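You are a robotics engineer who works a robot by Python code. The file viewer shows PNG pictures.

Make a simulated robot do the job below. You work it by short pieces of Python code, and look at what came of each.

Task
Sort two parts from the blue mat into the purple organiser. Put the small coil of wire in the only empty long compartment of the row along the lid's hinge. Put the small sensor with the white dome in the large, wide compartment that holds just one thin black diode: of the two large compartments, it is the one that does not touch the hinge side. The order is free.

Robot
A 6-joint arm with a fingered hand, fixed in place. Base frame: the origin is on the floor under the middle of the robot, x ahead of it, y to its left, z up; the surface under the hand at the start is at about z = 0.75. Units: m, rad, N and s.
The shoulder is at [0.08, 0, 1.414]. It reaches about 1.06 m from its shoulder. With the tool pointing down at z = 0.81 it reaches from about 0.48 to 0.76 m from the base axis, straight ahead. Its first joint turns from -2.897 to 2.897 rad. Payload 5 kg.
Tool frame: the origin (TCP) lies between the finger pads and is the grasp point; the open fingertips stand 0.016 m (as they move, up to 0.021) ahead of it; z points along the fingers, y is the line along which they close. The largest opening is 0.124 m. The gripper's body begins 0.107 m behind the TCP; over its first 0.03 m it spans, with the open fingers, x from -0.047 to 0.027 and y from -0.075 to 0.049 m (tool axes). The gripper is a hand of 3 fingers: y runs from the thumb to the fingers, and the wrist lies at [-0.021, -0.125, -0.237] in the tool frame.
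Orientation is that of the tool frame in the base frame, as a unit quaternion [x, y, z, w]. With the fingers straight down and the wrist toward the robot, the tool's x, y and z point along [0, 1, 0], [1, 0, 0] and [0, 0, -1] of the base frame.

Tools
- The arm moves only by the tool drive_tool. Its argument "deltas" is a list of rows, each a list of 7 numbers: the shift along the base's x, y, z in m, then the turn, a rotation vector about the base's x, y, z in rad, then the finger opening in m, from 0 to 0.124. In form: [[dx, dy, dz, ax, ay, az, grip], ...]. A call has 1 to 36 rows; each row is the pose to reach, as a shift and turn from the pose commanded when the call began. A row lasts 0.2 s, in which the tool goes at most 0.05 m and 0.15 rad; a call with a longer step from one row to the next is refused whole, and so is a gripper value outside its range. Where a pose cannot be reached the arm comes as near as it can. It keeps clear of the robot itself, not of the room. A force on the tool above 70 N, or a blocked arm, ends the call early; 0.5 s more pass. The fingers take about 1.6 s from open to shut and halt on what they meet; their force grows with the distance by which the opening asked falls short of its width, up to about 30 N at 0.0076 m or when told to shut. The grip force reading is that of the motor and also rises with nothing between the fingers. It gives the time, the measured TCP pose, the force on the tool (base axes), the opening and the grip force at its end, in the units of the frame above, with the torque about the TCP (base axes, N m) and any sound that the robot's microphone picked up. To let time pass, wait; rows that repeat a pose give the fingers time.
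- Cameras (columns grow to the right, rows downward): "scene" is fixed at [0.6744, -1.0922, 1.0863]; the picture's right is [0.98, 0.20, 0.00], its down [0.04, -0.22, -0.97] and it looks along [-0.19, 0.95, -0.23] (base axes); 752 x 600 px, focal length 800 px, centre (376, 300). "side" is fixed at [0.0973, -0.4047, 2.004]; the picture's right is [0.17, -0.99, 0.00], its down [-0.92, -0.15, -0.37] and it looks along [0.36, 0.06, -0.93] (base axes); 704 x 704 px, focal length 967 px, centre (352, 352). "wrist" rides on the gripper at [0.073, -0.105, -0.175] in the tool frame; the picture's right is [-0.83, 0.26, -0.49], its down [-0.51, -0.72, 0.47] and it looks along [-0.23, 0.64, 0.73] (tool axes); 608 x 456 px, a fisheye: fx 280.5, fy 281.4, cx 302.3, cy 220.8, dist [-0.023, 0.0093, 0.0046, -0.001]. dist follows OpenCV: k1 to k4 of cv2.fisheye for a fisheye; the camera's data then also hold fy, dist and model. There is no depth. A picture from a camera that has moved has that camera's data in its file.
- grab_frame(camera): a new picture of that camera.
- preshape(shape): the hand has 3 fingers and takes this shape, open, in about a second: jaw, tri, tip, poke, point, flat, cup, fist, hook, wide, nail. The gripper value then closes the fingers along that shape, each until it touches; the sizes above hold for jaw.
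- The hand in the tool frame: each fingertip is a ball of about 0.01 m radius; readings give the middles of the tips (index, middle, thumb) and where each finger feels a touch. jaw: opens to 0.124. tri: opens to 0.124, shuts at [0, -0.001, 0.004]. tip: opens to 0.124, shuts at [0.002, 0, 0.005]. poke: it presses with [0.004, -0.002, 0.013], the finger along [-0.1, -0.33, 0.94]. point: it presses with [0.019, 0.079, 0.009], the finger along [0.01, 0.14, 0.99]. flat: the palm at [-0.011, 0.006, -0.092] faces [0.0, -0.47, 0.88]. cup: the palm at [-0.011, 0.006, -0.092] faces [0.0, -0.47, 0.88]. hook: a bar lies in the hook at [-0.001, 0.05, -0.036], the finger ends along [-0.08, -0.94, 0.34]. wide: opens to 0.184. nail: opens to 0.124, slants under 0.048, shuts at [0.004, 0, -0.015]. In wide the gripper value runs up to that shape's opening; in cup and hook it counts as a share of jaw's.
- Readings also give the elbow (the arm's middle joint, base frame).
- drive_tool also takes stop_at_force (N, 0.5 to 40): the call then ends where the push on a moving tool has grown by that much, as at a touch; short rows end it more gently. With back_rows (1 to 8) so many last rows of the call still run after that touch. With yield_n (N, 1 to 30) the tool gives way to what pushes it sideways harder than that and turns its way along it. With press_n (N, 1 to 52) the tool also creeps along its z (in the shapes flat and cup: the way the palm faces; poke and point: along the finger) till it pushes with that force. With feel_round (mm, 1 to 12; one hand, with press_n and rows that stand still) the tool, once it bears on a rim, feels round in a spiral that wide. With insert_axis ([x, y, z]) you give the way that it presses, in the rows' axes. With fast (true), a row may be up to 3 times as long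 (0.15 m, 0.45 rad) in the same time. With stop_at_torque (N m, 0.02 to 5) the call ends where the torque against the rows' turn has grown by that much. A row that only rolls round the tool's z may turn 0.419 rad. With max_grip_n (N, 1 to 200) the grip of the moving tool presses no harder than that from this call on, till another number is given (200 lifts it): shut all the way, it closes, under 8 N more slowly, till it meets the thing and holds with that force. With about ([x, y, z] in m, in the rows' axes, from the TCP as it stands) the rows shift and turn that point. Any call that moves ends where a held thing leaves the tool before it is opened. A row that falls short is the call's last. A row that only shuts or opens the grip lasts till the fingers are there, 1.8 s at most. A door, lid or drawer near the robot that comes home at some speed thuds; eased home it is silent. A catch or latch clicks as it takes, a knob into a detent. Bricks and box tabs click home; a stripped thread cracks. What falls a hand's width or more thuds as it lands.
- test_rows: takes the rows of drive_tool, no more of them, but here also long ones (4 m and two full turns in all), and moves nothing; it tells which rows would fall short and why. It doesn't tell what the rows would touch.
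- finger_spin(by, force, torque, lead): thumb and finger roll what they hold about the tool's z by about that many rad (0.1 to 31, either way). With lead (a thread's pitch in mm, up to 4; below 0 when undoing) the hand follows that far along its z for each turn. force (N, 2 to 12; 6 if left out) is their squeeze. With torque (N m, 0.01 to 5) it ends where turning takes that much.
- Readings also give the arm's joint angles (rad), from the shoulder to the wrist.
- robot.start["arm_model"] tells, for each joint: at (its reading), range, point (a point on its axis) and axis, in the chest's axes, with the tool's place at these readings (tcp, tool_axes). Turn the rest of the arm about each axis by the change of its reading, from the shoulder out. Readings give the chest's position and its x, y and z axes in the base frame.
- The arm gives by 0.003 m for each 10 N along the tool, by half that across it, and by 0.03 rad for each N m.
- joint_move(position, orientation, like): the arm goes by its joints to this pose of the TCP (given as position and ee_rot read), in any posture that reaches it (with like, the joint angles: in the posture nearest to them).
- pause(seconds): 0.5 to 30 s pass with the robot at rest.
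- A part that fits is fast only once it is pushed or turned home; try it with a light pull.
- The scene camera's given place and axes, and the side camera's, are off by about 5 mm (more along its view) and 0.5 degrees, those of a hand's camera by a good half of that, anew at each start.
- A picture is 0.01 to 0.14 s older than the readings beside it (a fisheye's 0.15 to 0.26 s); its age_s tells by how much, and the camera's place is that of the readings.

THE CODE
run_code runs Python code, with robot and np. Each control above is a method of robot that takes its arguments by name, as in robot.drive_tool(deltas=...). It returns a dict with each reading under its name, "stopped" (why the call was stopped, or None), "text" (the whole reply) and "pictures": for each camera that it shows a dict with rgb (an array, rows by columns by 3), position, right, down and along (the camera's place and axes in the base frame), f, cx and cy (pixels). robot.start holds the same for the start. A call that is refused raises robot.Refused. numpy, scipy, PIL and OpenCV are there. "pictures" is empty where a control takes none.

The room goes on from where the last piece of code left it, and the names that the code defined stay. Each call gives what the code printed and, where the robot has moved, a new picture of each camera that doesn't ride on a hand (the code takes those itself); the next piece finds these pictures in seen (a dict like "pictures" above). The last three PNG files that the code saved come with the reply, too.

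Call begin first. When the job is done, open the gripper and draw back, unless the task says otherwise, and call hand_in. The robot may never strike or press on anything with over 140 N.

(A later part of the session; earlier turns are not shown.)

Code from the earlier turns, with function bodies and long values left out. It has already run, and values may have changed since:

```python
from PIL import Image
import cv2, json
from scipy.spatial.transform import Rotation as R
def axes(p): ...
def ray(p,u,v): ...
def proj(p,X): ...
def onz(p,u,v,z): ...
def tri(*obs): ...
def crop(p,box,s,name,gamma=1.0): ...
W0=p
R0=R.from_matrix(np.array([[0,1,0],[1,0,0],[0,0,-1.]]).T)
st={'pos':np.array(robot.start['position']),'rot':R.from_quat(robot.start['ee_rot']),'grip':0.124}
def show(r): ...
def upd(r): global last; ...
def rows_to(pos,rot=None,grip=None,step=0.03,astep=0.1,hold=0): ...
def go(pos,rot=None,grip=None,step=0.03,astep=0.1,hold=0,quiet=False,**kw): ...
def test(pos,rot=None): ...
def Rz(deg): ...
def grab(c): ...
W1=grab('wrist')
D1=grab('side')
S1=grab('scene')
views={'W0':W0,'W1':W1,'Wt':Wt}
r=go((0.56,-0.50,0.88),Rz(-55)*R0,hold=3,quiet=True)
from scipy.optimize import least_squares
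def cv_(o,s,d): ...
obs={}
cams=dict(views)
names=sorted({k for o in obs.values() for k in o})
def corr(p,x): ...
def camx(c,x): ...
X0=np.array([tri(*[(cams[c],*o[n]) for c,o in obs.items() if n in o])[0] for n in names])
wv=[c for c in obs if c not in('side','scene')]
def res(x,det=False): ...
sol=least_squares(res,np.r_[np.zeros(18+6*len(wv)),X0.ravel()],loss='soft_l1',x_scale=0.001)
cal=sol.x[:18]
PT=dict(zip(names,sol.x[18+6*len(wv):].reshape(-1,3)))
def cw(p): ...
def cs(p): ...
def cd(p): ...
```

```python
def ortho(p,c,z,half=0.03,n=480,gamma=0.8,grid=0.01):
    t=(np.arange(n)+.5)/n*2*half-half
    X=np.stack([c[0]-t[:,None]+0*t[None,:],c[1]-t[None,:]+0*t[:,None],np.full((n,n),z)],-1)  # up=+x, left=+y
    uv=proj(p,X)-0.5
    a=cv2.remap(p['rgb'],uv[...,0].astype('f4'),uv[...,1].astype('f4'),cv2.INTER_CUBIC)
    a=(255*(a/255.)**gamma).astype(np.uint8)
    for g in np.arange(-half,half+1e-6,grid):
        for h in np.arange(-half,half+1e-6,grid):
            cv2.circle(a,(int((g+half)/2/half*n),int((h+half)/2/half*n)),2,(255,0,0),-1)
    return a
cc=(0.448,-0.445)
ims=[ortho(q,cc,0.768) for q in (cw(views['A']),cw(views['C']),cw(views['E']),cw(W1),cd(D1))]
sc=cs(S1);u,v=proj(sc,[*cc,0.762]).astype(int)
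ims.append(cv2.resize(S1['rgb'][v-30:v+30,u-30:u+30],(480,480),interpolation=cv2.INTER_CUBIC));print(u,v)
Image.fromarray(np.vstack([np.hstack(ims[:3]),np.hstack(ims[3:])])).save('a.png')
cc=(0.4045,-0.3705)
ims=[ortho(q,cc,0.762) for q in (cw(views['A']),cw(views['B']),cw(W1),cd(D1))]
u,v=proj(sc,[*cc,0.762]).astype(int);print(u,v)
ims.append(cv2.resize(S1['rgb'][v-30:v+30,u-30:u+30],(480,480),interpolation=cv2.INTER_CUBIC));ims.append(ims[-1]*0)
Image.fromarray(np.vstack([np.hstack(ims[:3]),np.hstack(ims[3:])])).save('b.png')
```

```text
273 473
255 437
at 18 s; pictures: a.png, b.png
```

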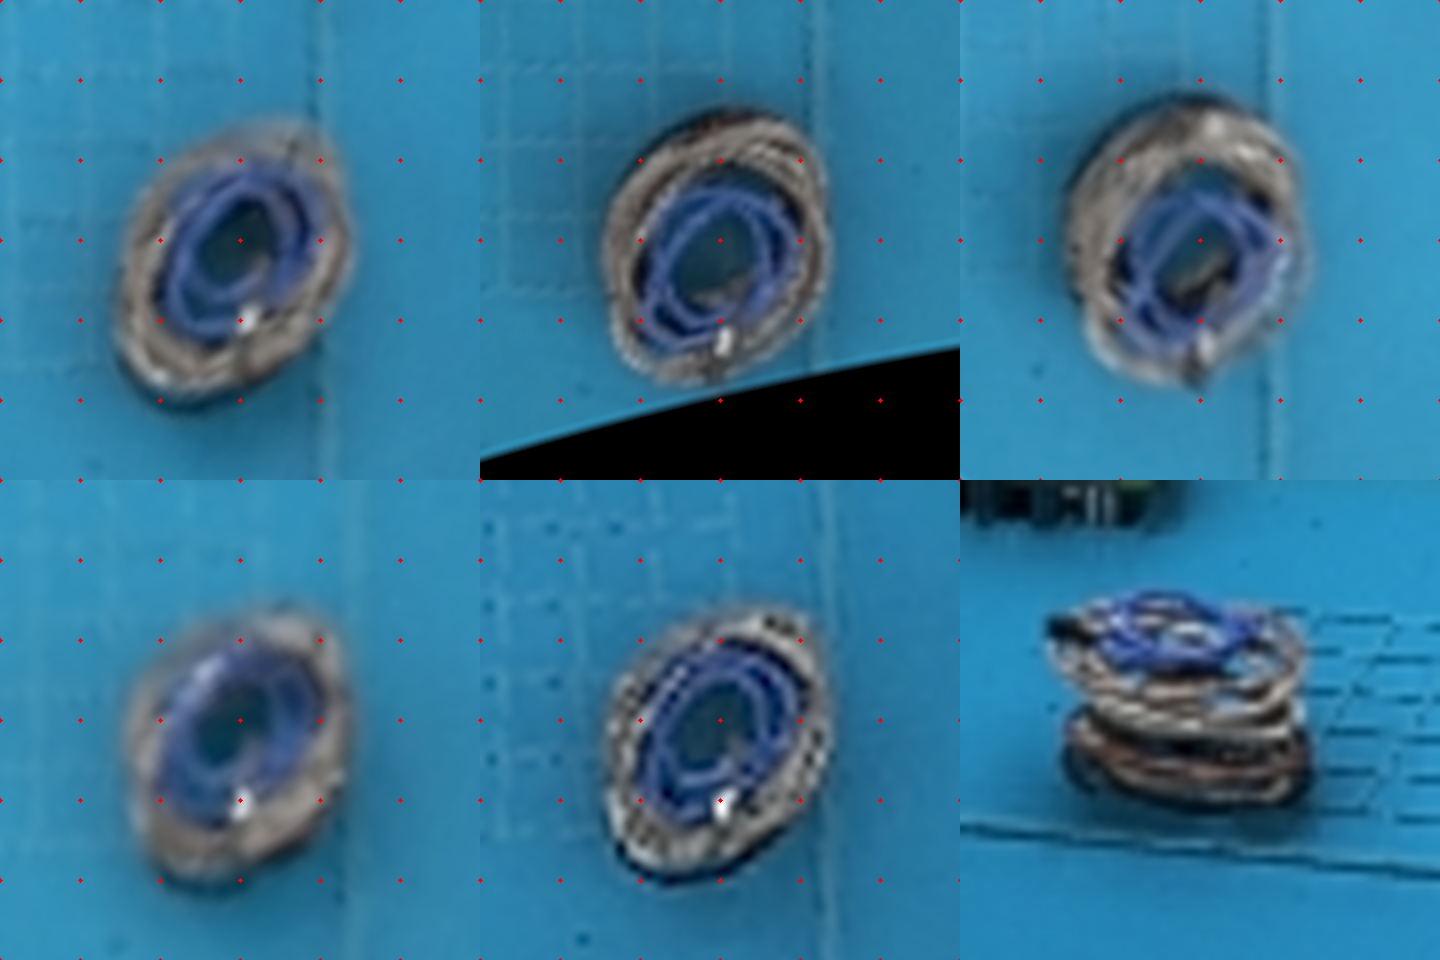

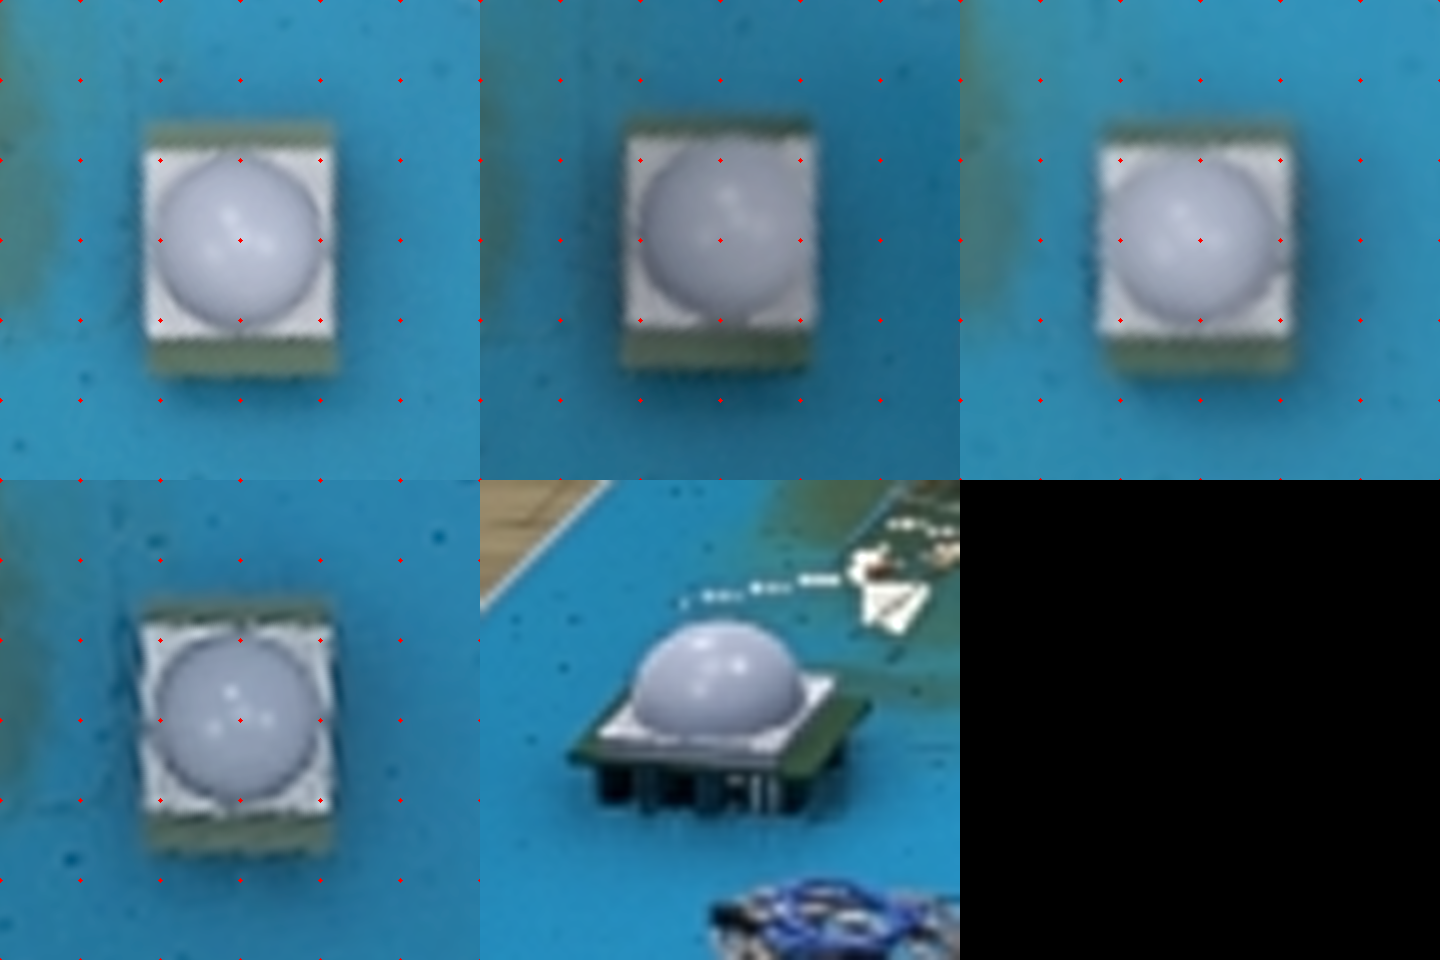

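```python
test((0.53,-0.58,1.04),Rz(15)*R0)
r=go((0.53,-0.58,1.04),Rz(15)*R0,grip=0.034,hold=3,quiet=True);show(r)
def toolview(p,r,half=0.07,n=700,zc=-0.03,x=0):
    Rm=R.from_quat(r['ee_rot']).as_matrix();t=(np.arange(n)+.5)/n*2*half-half
    L=np.stack([np.full((n,n),x),t[None,:]+0*t[:,None],zc+t[:,None]+0*t[None,:]],-1)
    X=L@Rm.T+r['position'];uv=proj(p,X)-0.5
    a=cv2.remap(p['rgb'],uv[...,0].astype('f4'),uv[...,1].astype('f4'),cv2.INTER_CUBIC)
    a=(255*(a/255.)**0.6).astype(np.uint8)
    f=lambda y,z:(int((y+half)/2/half*n),int((z-zc+half)/2/half*n))
    for g in np.arange(-half,half+1e-6,0.01):
        for h in np.arange(-half,half+1e-6,0.01):
            cv2.circle(a,f(g,h+zc),4 if abs(g)+abs(h+zc)<1e-5 else 2,(255,0,0),-1)
    for tp in r['fingertips']: cv2.circle(a,f(tp[1],tp[2]),int(0.01/2/half*n),(0,255,0),1)
    return a
ims=[toolview(cs(grab('scene')),r)]
r=go(st['pos'],grip=0.024,hold=3,quiet=True);show(r);ims.append(toolview(cs(grab('scene')),r))
r=robot.preshape(shape='jaw');upd(r)
r=go(st['pos'],grip=0.024,hold=3,quiet=True);show(r);ims.append(toolview(cs(grab('scene')),r))
r=robot.preshape(shape='nail');upd(r)
r=go(st['pos'],grip=0.024,hold=3,quiet=True);show(r);ims.append(toolview(cs(grab('scene')),r))
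Image.fromarray(np.vstack([np.hstack(ims[:2]),np.hstack(ims[2:])])).save('a.png')
```

```text
every row is in reach
fingertips at the last pose, as now bent (base frame): [[0.552, -0.571, 1.035], [0.529, -0.592, 1.097], [0.504, -0.586, 1.037]]
{'stopped': None, 'time_s': 21.0, 'position': [0.5293, -0.5787, 1.0396], 'ee_rot': [0.606, 0.795, 0.001, 0.002], 'ft_force': [0.3, -1.2, -0.1], 'torque': [0.01, -0.01, 0.0], 'grip_width': 0.0356, 'gripper_force': 0.0, 'fingertips': [[0.0022, 0.0247, 0.0048], [-0.0128, -0.0044, -0.0577], [0.0002, -0.0273, 0.0026]], 'joint angles': [1.084, 0.92, 0.0, 0.983, 0.637, -1.705, -1.199], 'elbow': [0.2481, -0.3142, 1.1959]}
{'stopped': None, 'time_s': 22.8, 'position': [0.5293, -0.5787, 1.0395], 'ee_rot': [0.608, 0.794, 0.0, 0.002], 'ft_force': [0.0, 0.1, 0.0], 'torque': [-0.01, 0.03, 0.0], 'grip_width': 0.021, 'gripper_force': 0.0, 'fingertips': [[0.0013, 0.0205, 0.0062], [-0.0128, -0.0044, -0.0577], [0.0002, -0.0231, 0.0039]], 'joint angles': [1.084, 0.92, 0.0, 0.984, 0.637, -1.705, -1.197], 'elbow': [0.2481, -0.3142, 1.1959]}
{'stopped': None, 'time_s': 26.1, 'position': [0.5293, -0.5787, 1.0396], 'ee_rot': [0.608, 0.794, 0.0, 0.002], 'ft_force': [0.1, 0.3, -0.3], 'torque': [0.0, 0.01, 0.0], 'grip_width': 0.0234, 'gripper_force': 0.0, 'fingertips': [[0.0084, 0.0219, 0.0056], [-0.016, 0.0225, 0.0044], [0.0001, -0.0232, 0.0042]], 'joint angles': [1.084, 0.92, 0.0, 0.984, 0.637, -1.705, -1.197], 'elbow': [0.2481, -0.3142, 1.1959]}
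{'stopped': None, 'time_s': 29.6, 'position': [0.5293, -0.5787, 1.0395], 'ee_rot': [0.608, 0.794, 0.0, 0.002], 'ft_force': [-0.1, 1.0, 0.5], 'torque': [-0.01, 0.01, -0.02], 'grip_width': 0.0246, 'gripper_force': 0.0, 'fingertips': [[0.0053, 0.0214, -0.0155], [-0.013, -0.0048, -0.0566], [0.0023, -0.0237, -0.017]], 'joint angles': [1.084, 0.92, 0.0, 0.984, 0.637, -1.705, -1.197], 'elbow': [0.2481, -0.3142, 1.1959]}
at 30 s; pictures: scene, side, a.png
```

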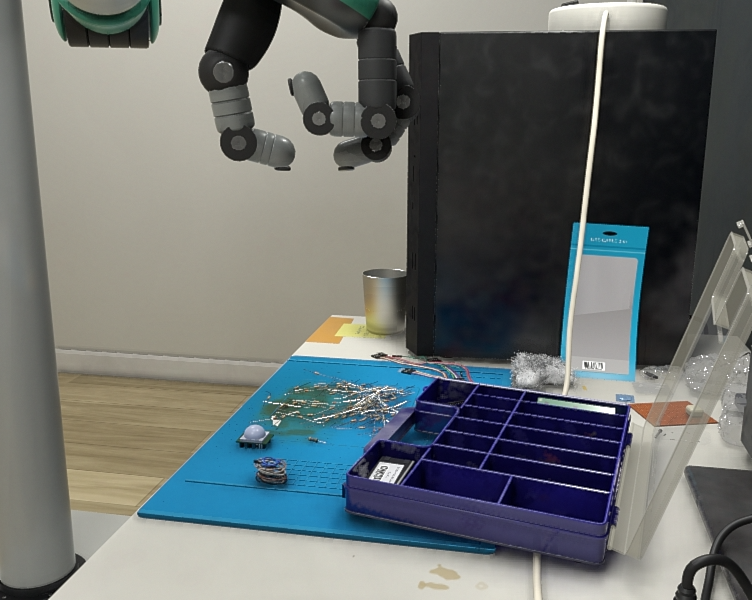

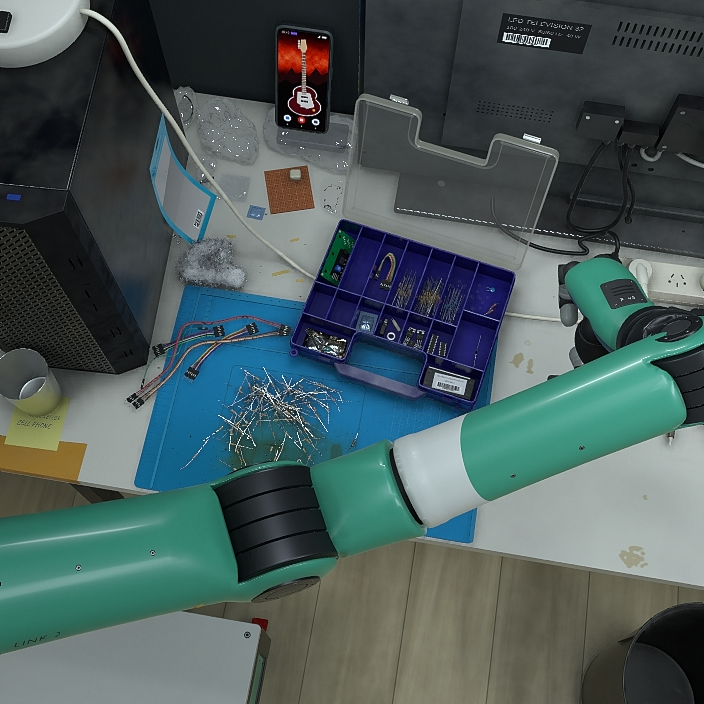

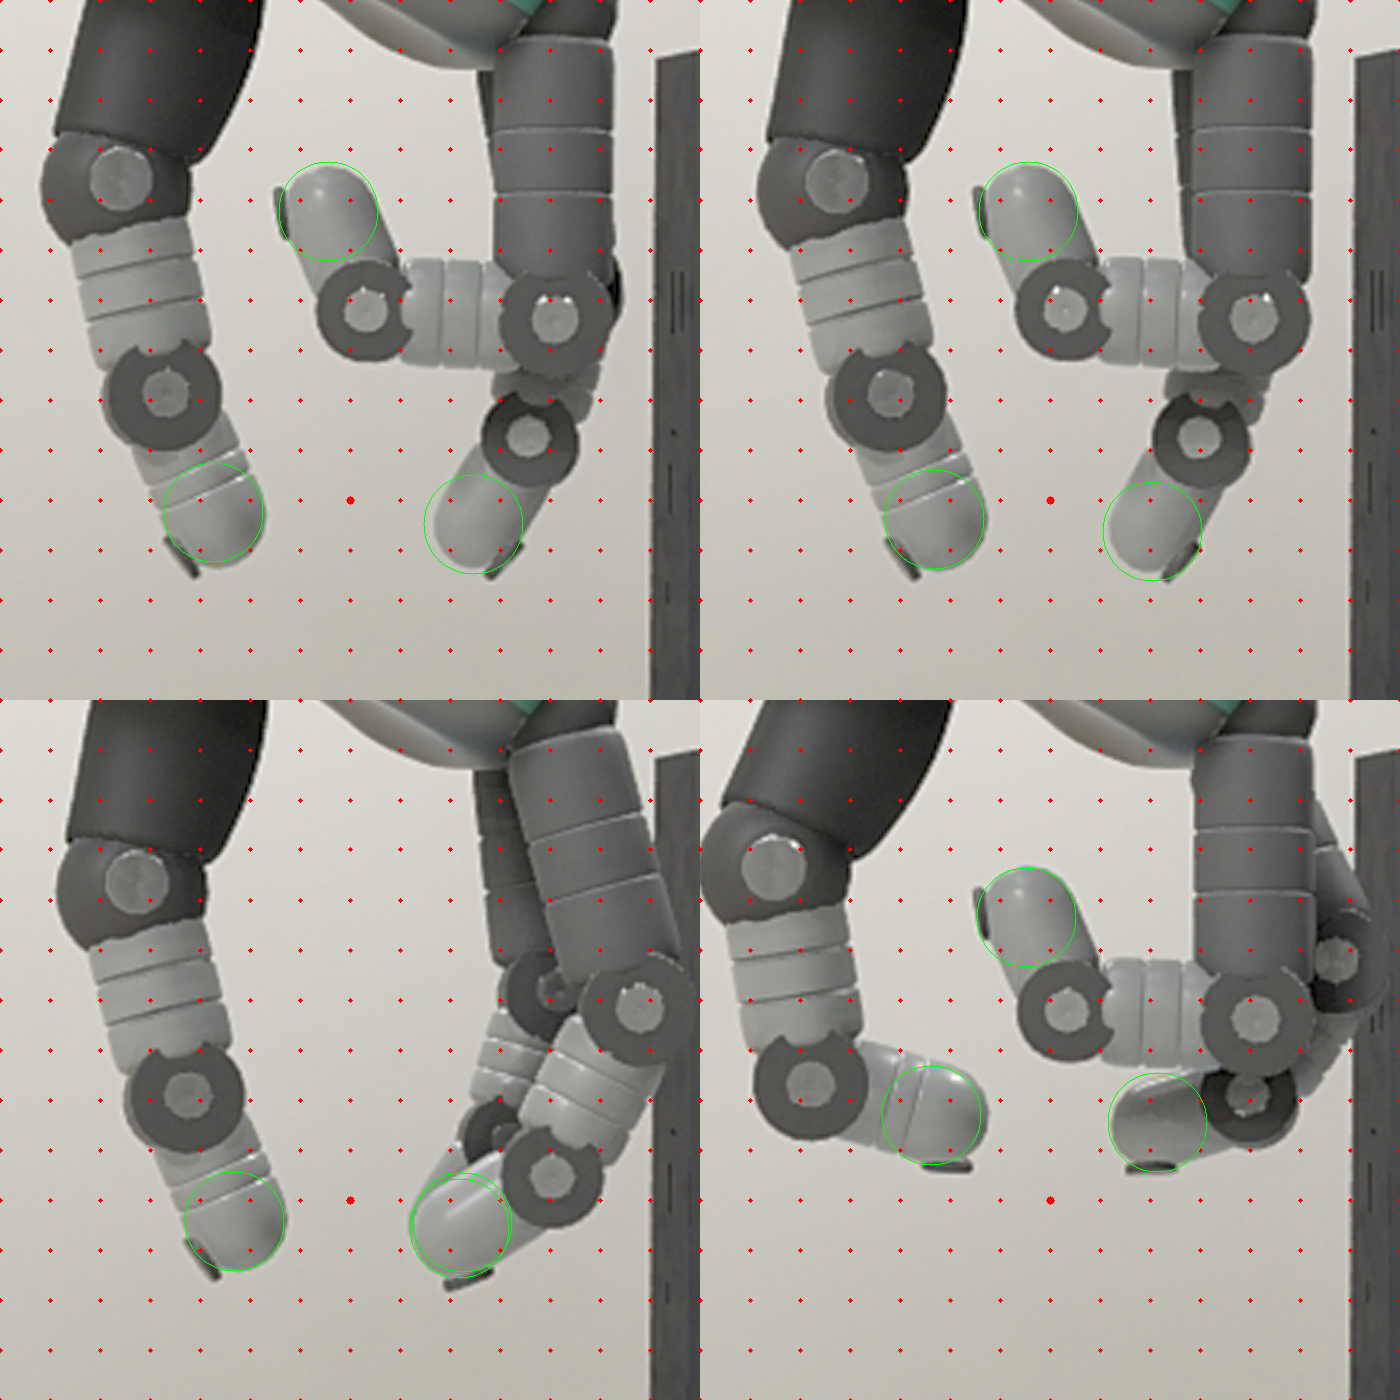

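```python
r=robot.preshape(shape='tip');upd(r);st['grip']=0.05
r=go((0.4465,-0.4445,0.88),Rz(-30)*R0,grip=0.05,quiet=True)
r=go((0.4465,-0.4445,0.80),Rz(-30)*R0,step=0.02,hold=3,quiet=True);show(r)
F=cw(grab('wrist'));SF=cs(grab('scene'))
cc=(0.4465,-0.4445)
def mark(a,c,half,X,col=(0,255,0),rad=0.01):
    n=a.shape[0];cv2.circle(a,(int((c[1]-X[1]+half)/2/half*n),int((c[0]-X[0]+half)/2/half*n)),int(rad/2/half*n),col,1)
def tips(r): return np.array(r['fingertips'])@R.from_quat(r['ee_rot']).as_matrix().T+r['position']
ims=[]
for q in (F,cw(views['C']),cd(D1)):
    a=ortho(q,cc,0.766,half=0.04,n=480)
    for X in tips(r)[[0,2]]: mark(a,cc,0.04,X)
    ims.append(a)
Image.fromarray(np.hstack(ims)).save('a.png')
crop(SF,(200,330,360,510),5,'s.png',0.8)
crop(F,(200,180,400,380),5,'w.png',0.8)
print(tips(r))
```

```text
{'stopped': None, 'time_s': 34.3, 'position': [0.447, -0.4447, 0.7985], 'ee_rot': [0.866, 0.501, 0.0, -0.002], 'ft_force': [-0.2, -0.1, -0.3], 'torque': [-0.04, -0.05, 0.03], 'grip_width': 0.0519, 'gripper_force': 0.0, 'fingertips': [[0.0003, 0.0351, 0.0054], [-0.013, -0.0048, -0.0566], [-0.0002, -0.0362, 0.0031]], 'joint angles': [1.018, 0.157, 0.0, 1.593, 0.314, -1.187, -0.529], 'elbow': [0.1348, -0.0885, 1.0124]}
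[[ 0.4776 -0.4619  0.793 ]
 [ 0.4365 -0.4538  0.8551]
 [ 0.4155 -0.4268  0.7955]]
at 34 s; pictures: scene, side, a.png, s.png, w.png
```

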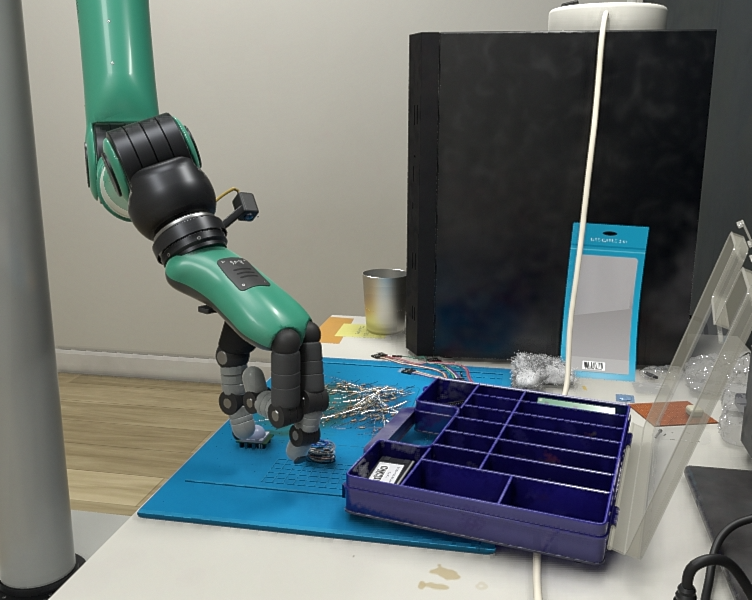

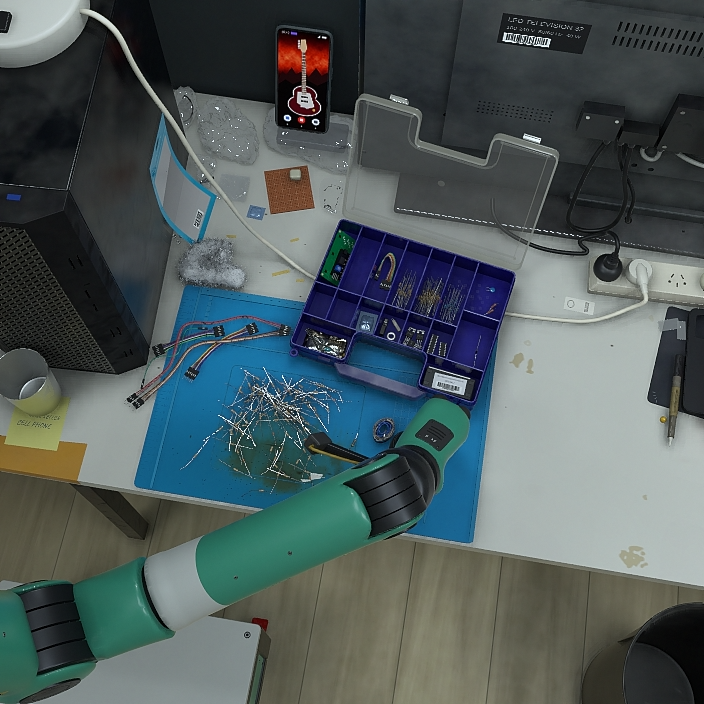

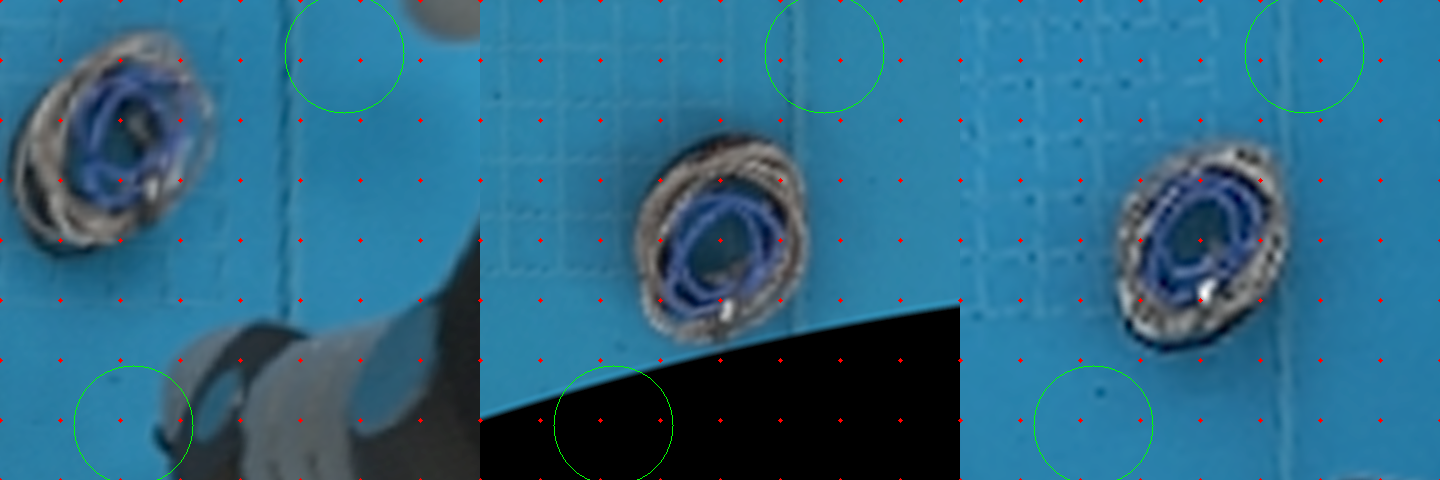

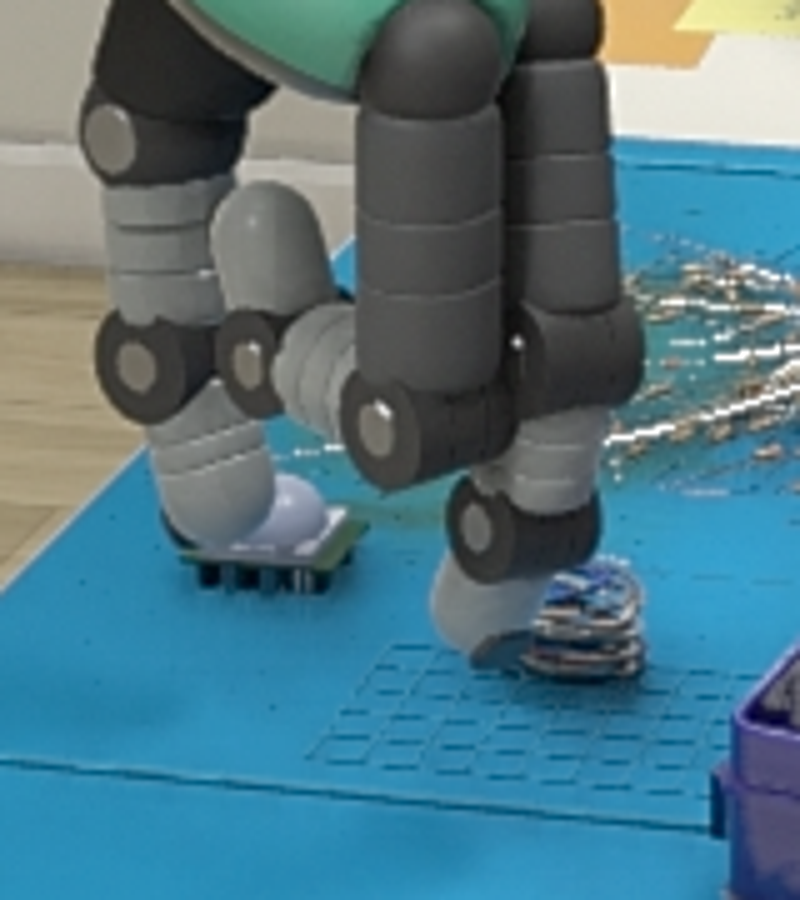

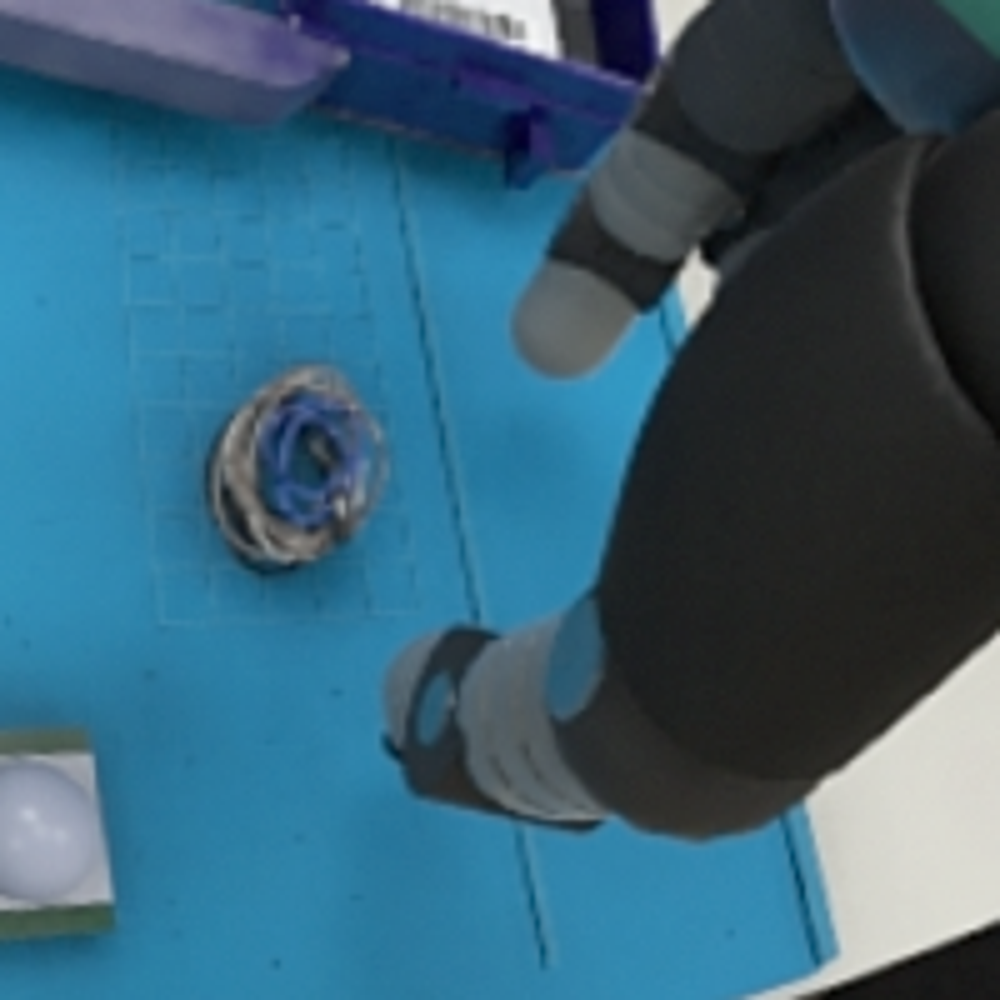

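```python
print(last['text'])
r=robot.pause(seconds=2);print(r['text'])
F2=cw(grab('wrist'));SF2=cs(grab('scene'));DF2=cd(grab('side'))
crop(SF2,(200,330,360,510),5,'s.png',0.8)
crop(F2,(0,0,608,456),2,'w.png',0.8)
crop(DF2,(280,340,500,540),4,'d.png',0.8)
```

```text
time_s: 34.3
position: [0.447, -0.4447, 0.7985]
ee_rot: [0.866, 0.501, 0.0, -0.002]
ft_force: [-0.2, -0.1, -0.3]
mean force: [0.0, -0.35, -0.58]
torque: [-0.04, -0.05, 0.03]
grip_width: 0.0519
gripper_force: 0.0
shape: tip
fingertips: [[0.0003, 0.0351, 0.0054], [-0.013, -0.0048, -0.0566], [-0.0002, -0.0362, 0.0031]]
joint angles: [1.018, 0.157, 0.0, 1.593, 0.314, -1.187, -0.529]
elbow: [0.1348, -0.0885, 1.0124]
joints allow a turn about the tool's z of: [3.142, -2.094]
chest position: [0.0004, -0.001, 1.4137]
chest axes: [[1.0, 0.0, 0.0], [0.0, 1.0, 0.0], [0.0, 0.0, 1.0]]
time_s: 36.5
position: [0.447, -0.4446, 0.7985]
ee_rot: [0.866, 0.501, 0.0, -0.002]
ft_force: [-0.9, 0.0, 0.6]
mean force: [0.22, -0.02, -0.1]
torque: [-0.03, -0.02, 0.0]
grip_width: 0.0519
gripper_force: 0.1
shape: tip
fingertips: [[0.0003, 0.0351, 0.0054], [-0.013, -0.0048, -0.0566], [-0.0002, -0.0362, 0.0031]]
joint angles: [1.018, 0.157, 0.0, 1.593, 0.314, -1.187, -0.529]
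elbow: [0.1348, -0.0885, 1.0124]
chest position: [0.0004, -0.001, 1.4137]
chest axes: [[1.0, 0.0, 0.0], [0.0, 1.0, 0.0], [0.0, 0.0, 1.0]]
at 37 s; pictures: scene, side, s.png, w.png, d.png
```

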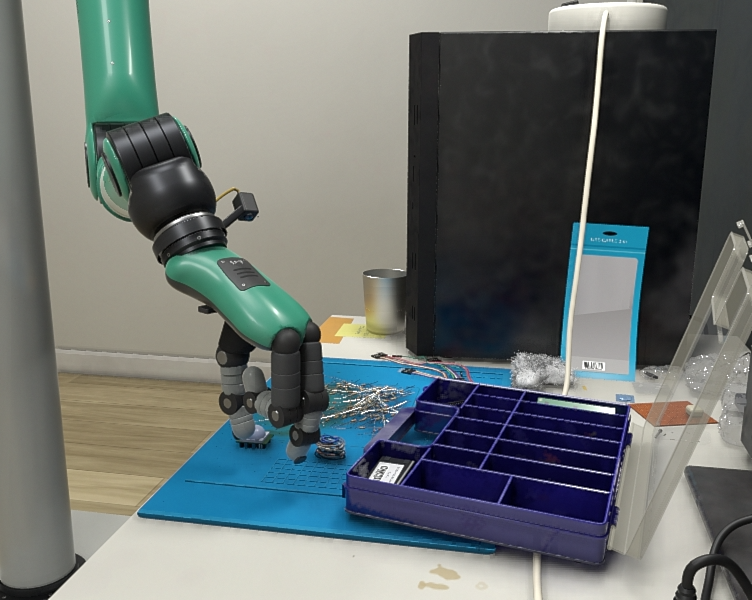

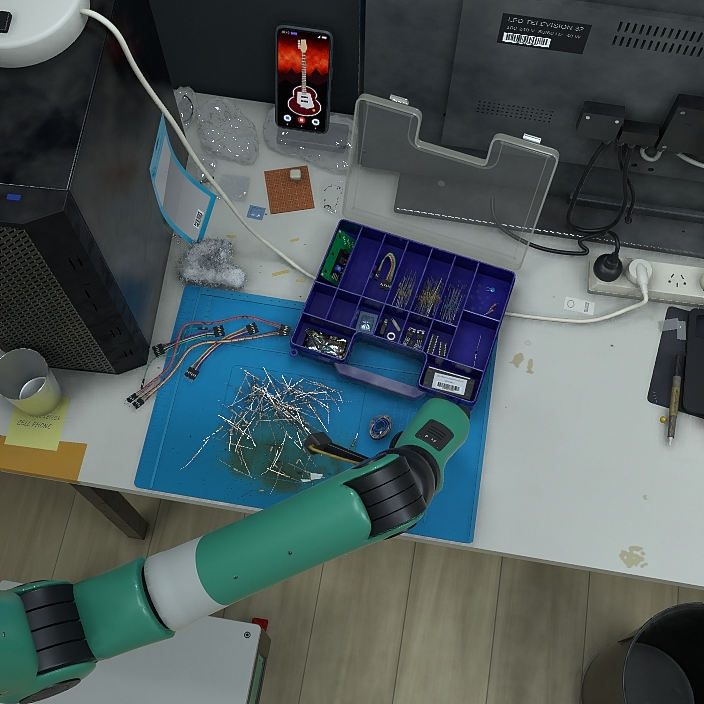

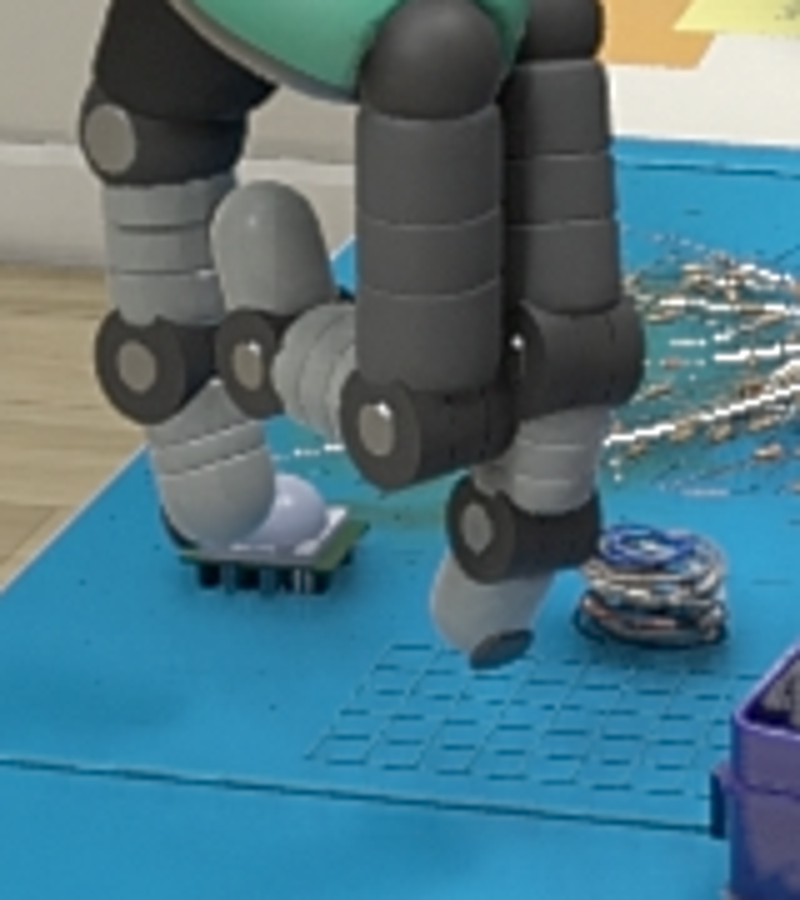

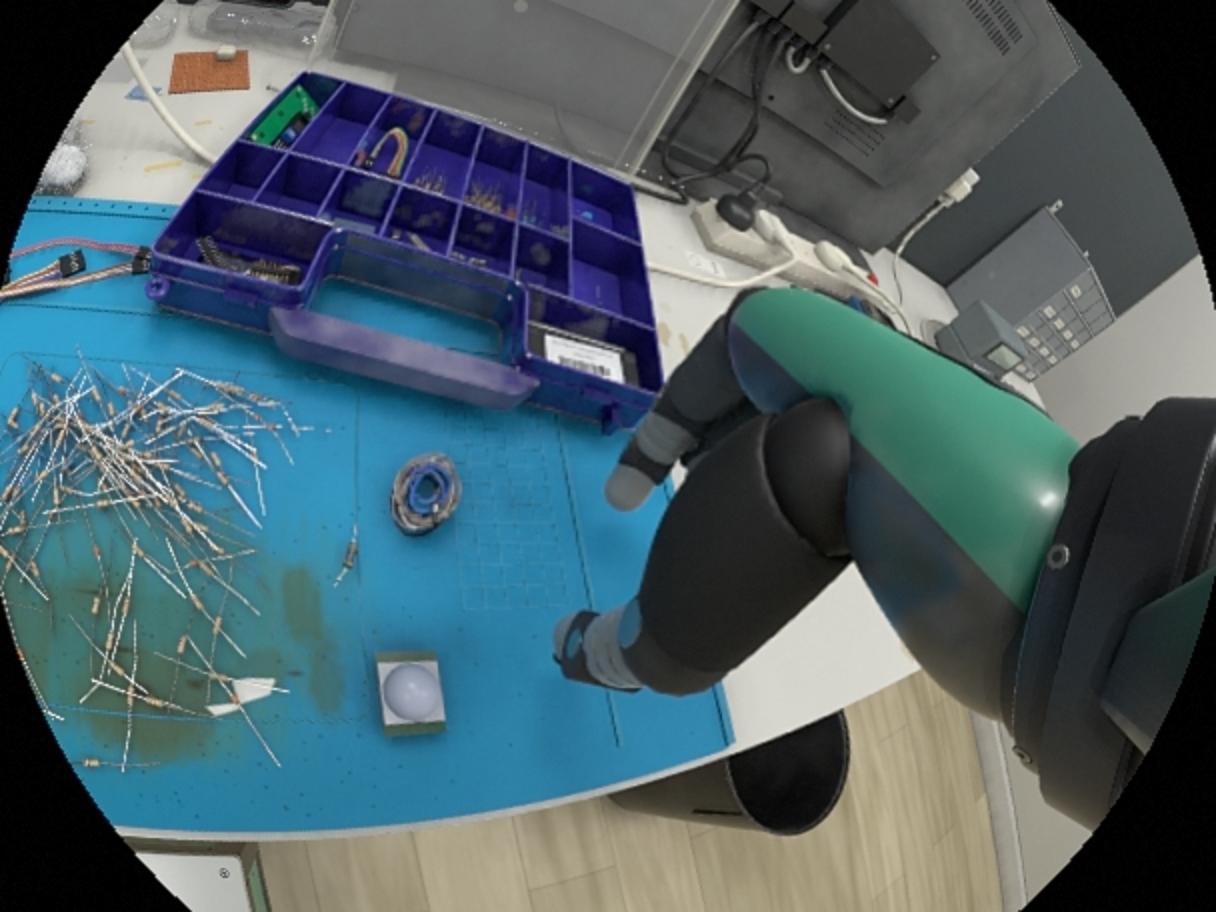

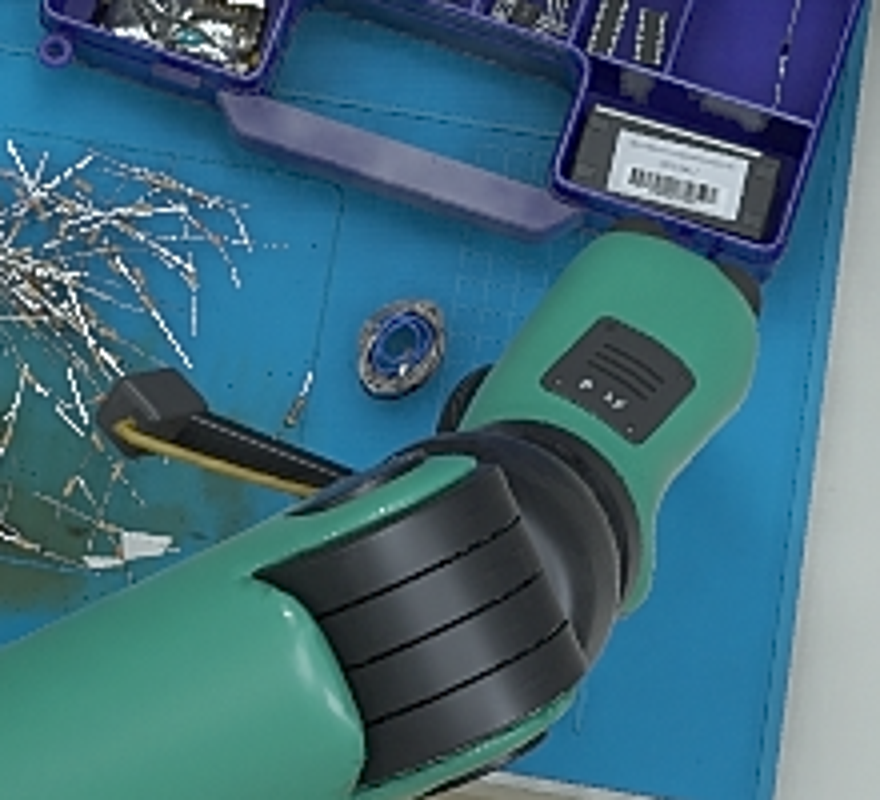

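```python
X,e=tri((F2,428/2,492/2),(DF2,280+402/4,340+345/4),(SF2,200+648/5,330+552/5));print(X,e)
cc=tuple(X[:2].round(3));print(cc)
print('handle corner',tri((F2,517/2,407/2),(cw(views['C']),607/4,95+1005/4),(cd(D1),280+670/5,200+1000/5)))
print('handle corner2',tri((F2,274/2,343/2),(cw(views['C']),216/4,95+760/4),(cd(D1),280+299/5,200+874/5)))
print('grid corner',tri((F2,466/2,609/2),(cw(views['C']),222/2,859/2),(cw(views['A']),100+381/4,50+921/4),(SF2,200+306/5,330+765/5)))
F3=cw(grab('wrist'));D3=cd(grab('side'))
ims=[ortho(q,cc,0.766,half=0.03,n=600) for q in (F3,D3)]
ims2=[ortho(q,cc,0.78,half=0.09,n=600) for q in (F3,D3)]
Image.fromarray(np.vstack([np.hstack(ims),np.hstack(ims2)])).save('a.png')
```

```text
[ 0.4843 -0.3835  0.7703] [0.0004, 0.0003, 0.0006]
(np.float64(0.484), np.float64(-0.384))
handle corner (array([ 0.5256, -0.4226,  0.7791]), [0.0031, 0.003, 0.0012])
handle corner2 (array([ 0.5455, -0.3157,  0.7758]), [0.002, 0.001, 0.0026])
grid corner (array([ 0.4353, -0.402 ,  0.738 ]), [0.0074, 0.0063, 0.008, 0.0154])
at 37 s; pictures: a.png
```

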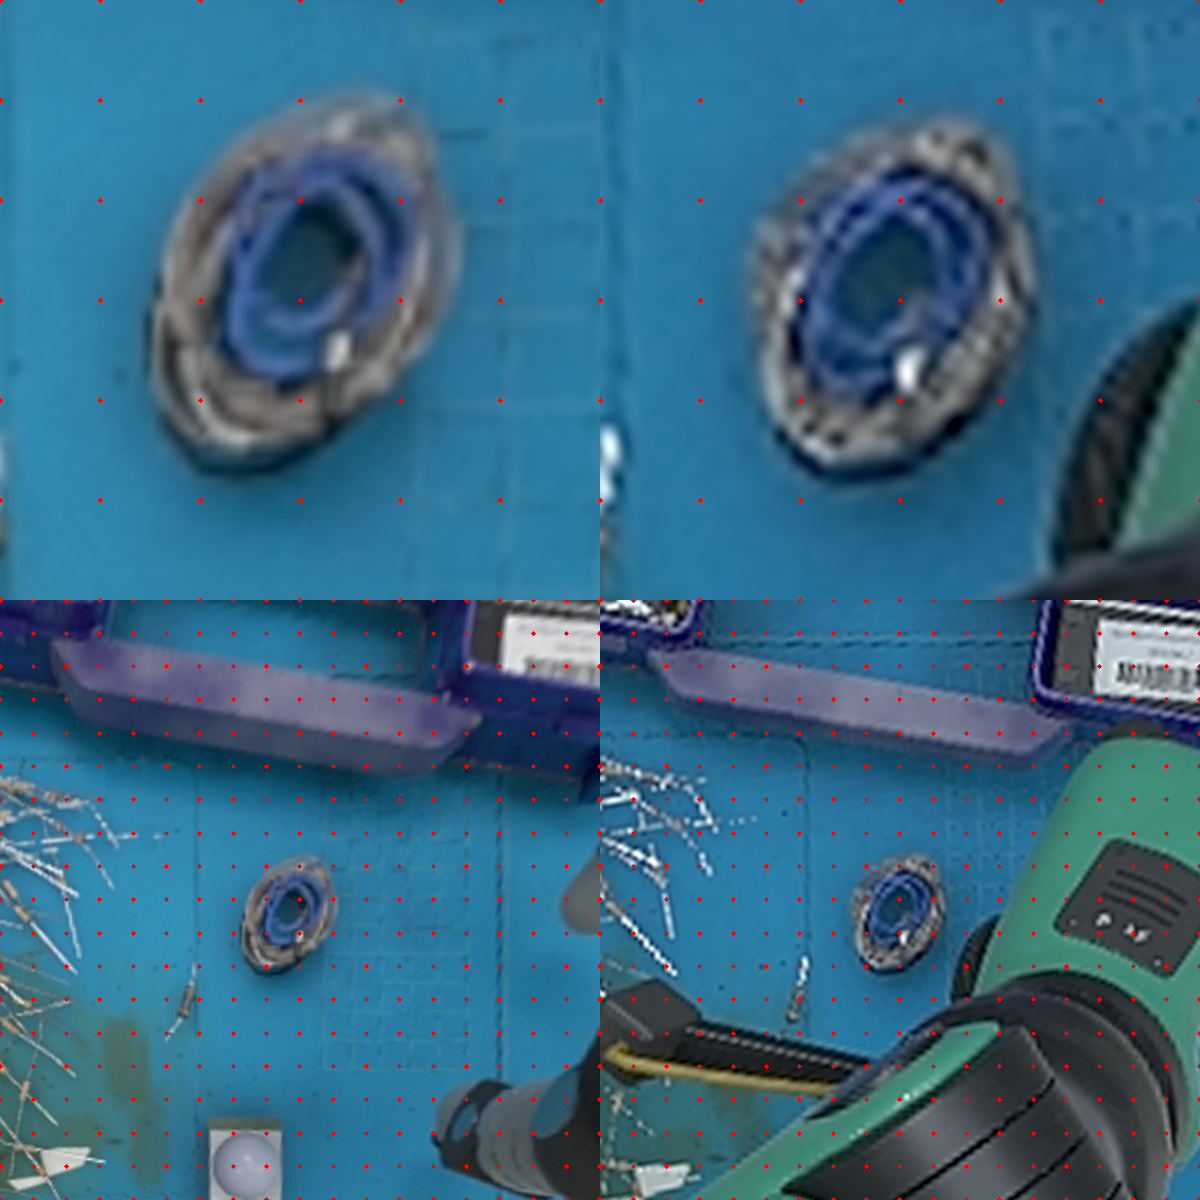

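```python
r=go((0.447,-0.4447,0.85),quiet=True)
test((0.4845,-0.3837,0.85),Rz(-114)*R0)
r=go((0.4845,-0.3837,0.85),Rz(-114)*R0,grip=0.042,hold=1,quiet=True);show(r)
r=go((0.4845,-0.3837,0.805),Rz(-114)*R0,step=0.015,hold=4,quiet=True);show(r)
def look(cc,z,r,half=0.04,sbox=(220,340,400,500),extra=()):
    global F,SF,DF
    F=cw(grab('wrist'));SF=cs(grab('scene'));DF=cd(grab('side'))
    ims=[]
    for q in (F,DF)+tuple(extra):
        a=ortho(q,cc,z,half=half,n=480)
        for X in tips(r)[[0,2]]: mark(a,cc,half,X)
        ims.append(a)
    Image.fromarray(np.hstack(ims)).save('a.png')
    crop(SF,sbox,5,'s.png',0.8)
    crop(F,(190,170,390,370),5,'w.png',0.8)
    print('tips',tips(r))
look((0.4845,-0.3837),0.766,r,extra=(D3,))
```

```text
every row is in reach
fingertips at the last pose, as now bent (base frame): [[0.472, -0.415, 0.846], [0.476, -0.374, 0.908], [0.501, -0.35, 0.848]]
{'stopped': None, 'time_s': 40.8, 'position': [0.4859, -0.3827, 0.8526], 'ee_rot': [0.978, -0.209, 0.003, 0.001], 'ft_force': [-1.1, -0.2, -0.4], 'torque': [0.0, -0.03, 0.02], 'grip_width': 0.04, 'gripper_force': 0.2, 'fingertips': [[0.0008, 0.0301, 0.0047], [-0.0127, -0.005, -0.0566], [0.0005, -0.0323, 0.0039]], 'joint angles': [0.536, 0.258, 0.0, 1.6, -0.651, -1.728, 1.309], 'elbow': [0.2033, -0.075, 1.0226]}
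{'stopped': None, 'time_s': 42.4, 'position': [0.4852, -0.3838, 0.8043], 'ee_rot': [0.978, -0.208, -0.002, -0.004], 'ft_force': [0.4, 0.2, 0.0], 'torque': [-0.01, -0.01, -0.01], 'grip_width': 0.04, 'gripper_force': 0.1, 'fingertips': [[0.0008, 0.0301, 0.0047], [-0.0127, -0.005, -0.0566], [0.0005, -0.0323, 0.0039]], 'joint angles': [0.543, 0.246, 0.0, 1.491, -0.634, -1.632, 1.37], 'elbow': [0.1978, -0.0737, 1.0194]}
tips [[ 0.4737 -0.4116  0.7994]
 [ 0.4758 -0.3746  0.861 ]
 [ 0.4988 -0.3545  0.8006]]
at 42 s; pictures: scene, side, a.png, s.png, w.png
```

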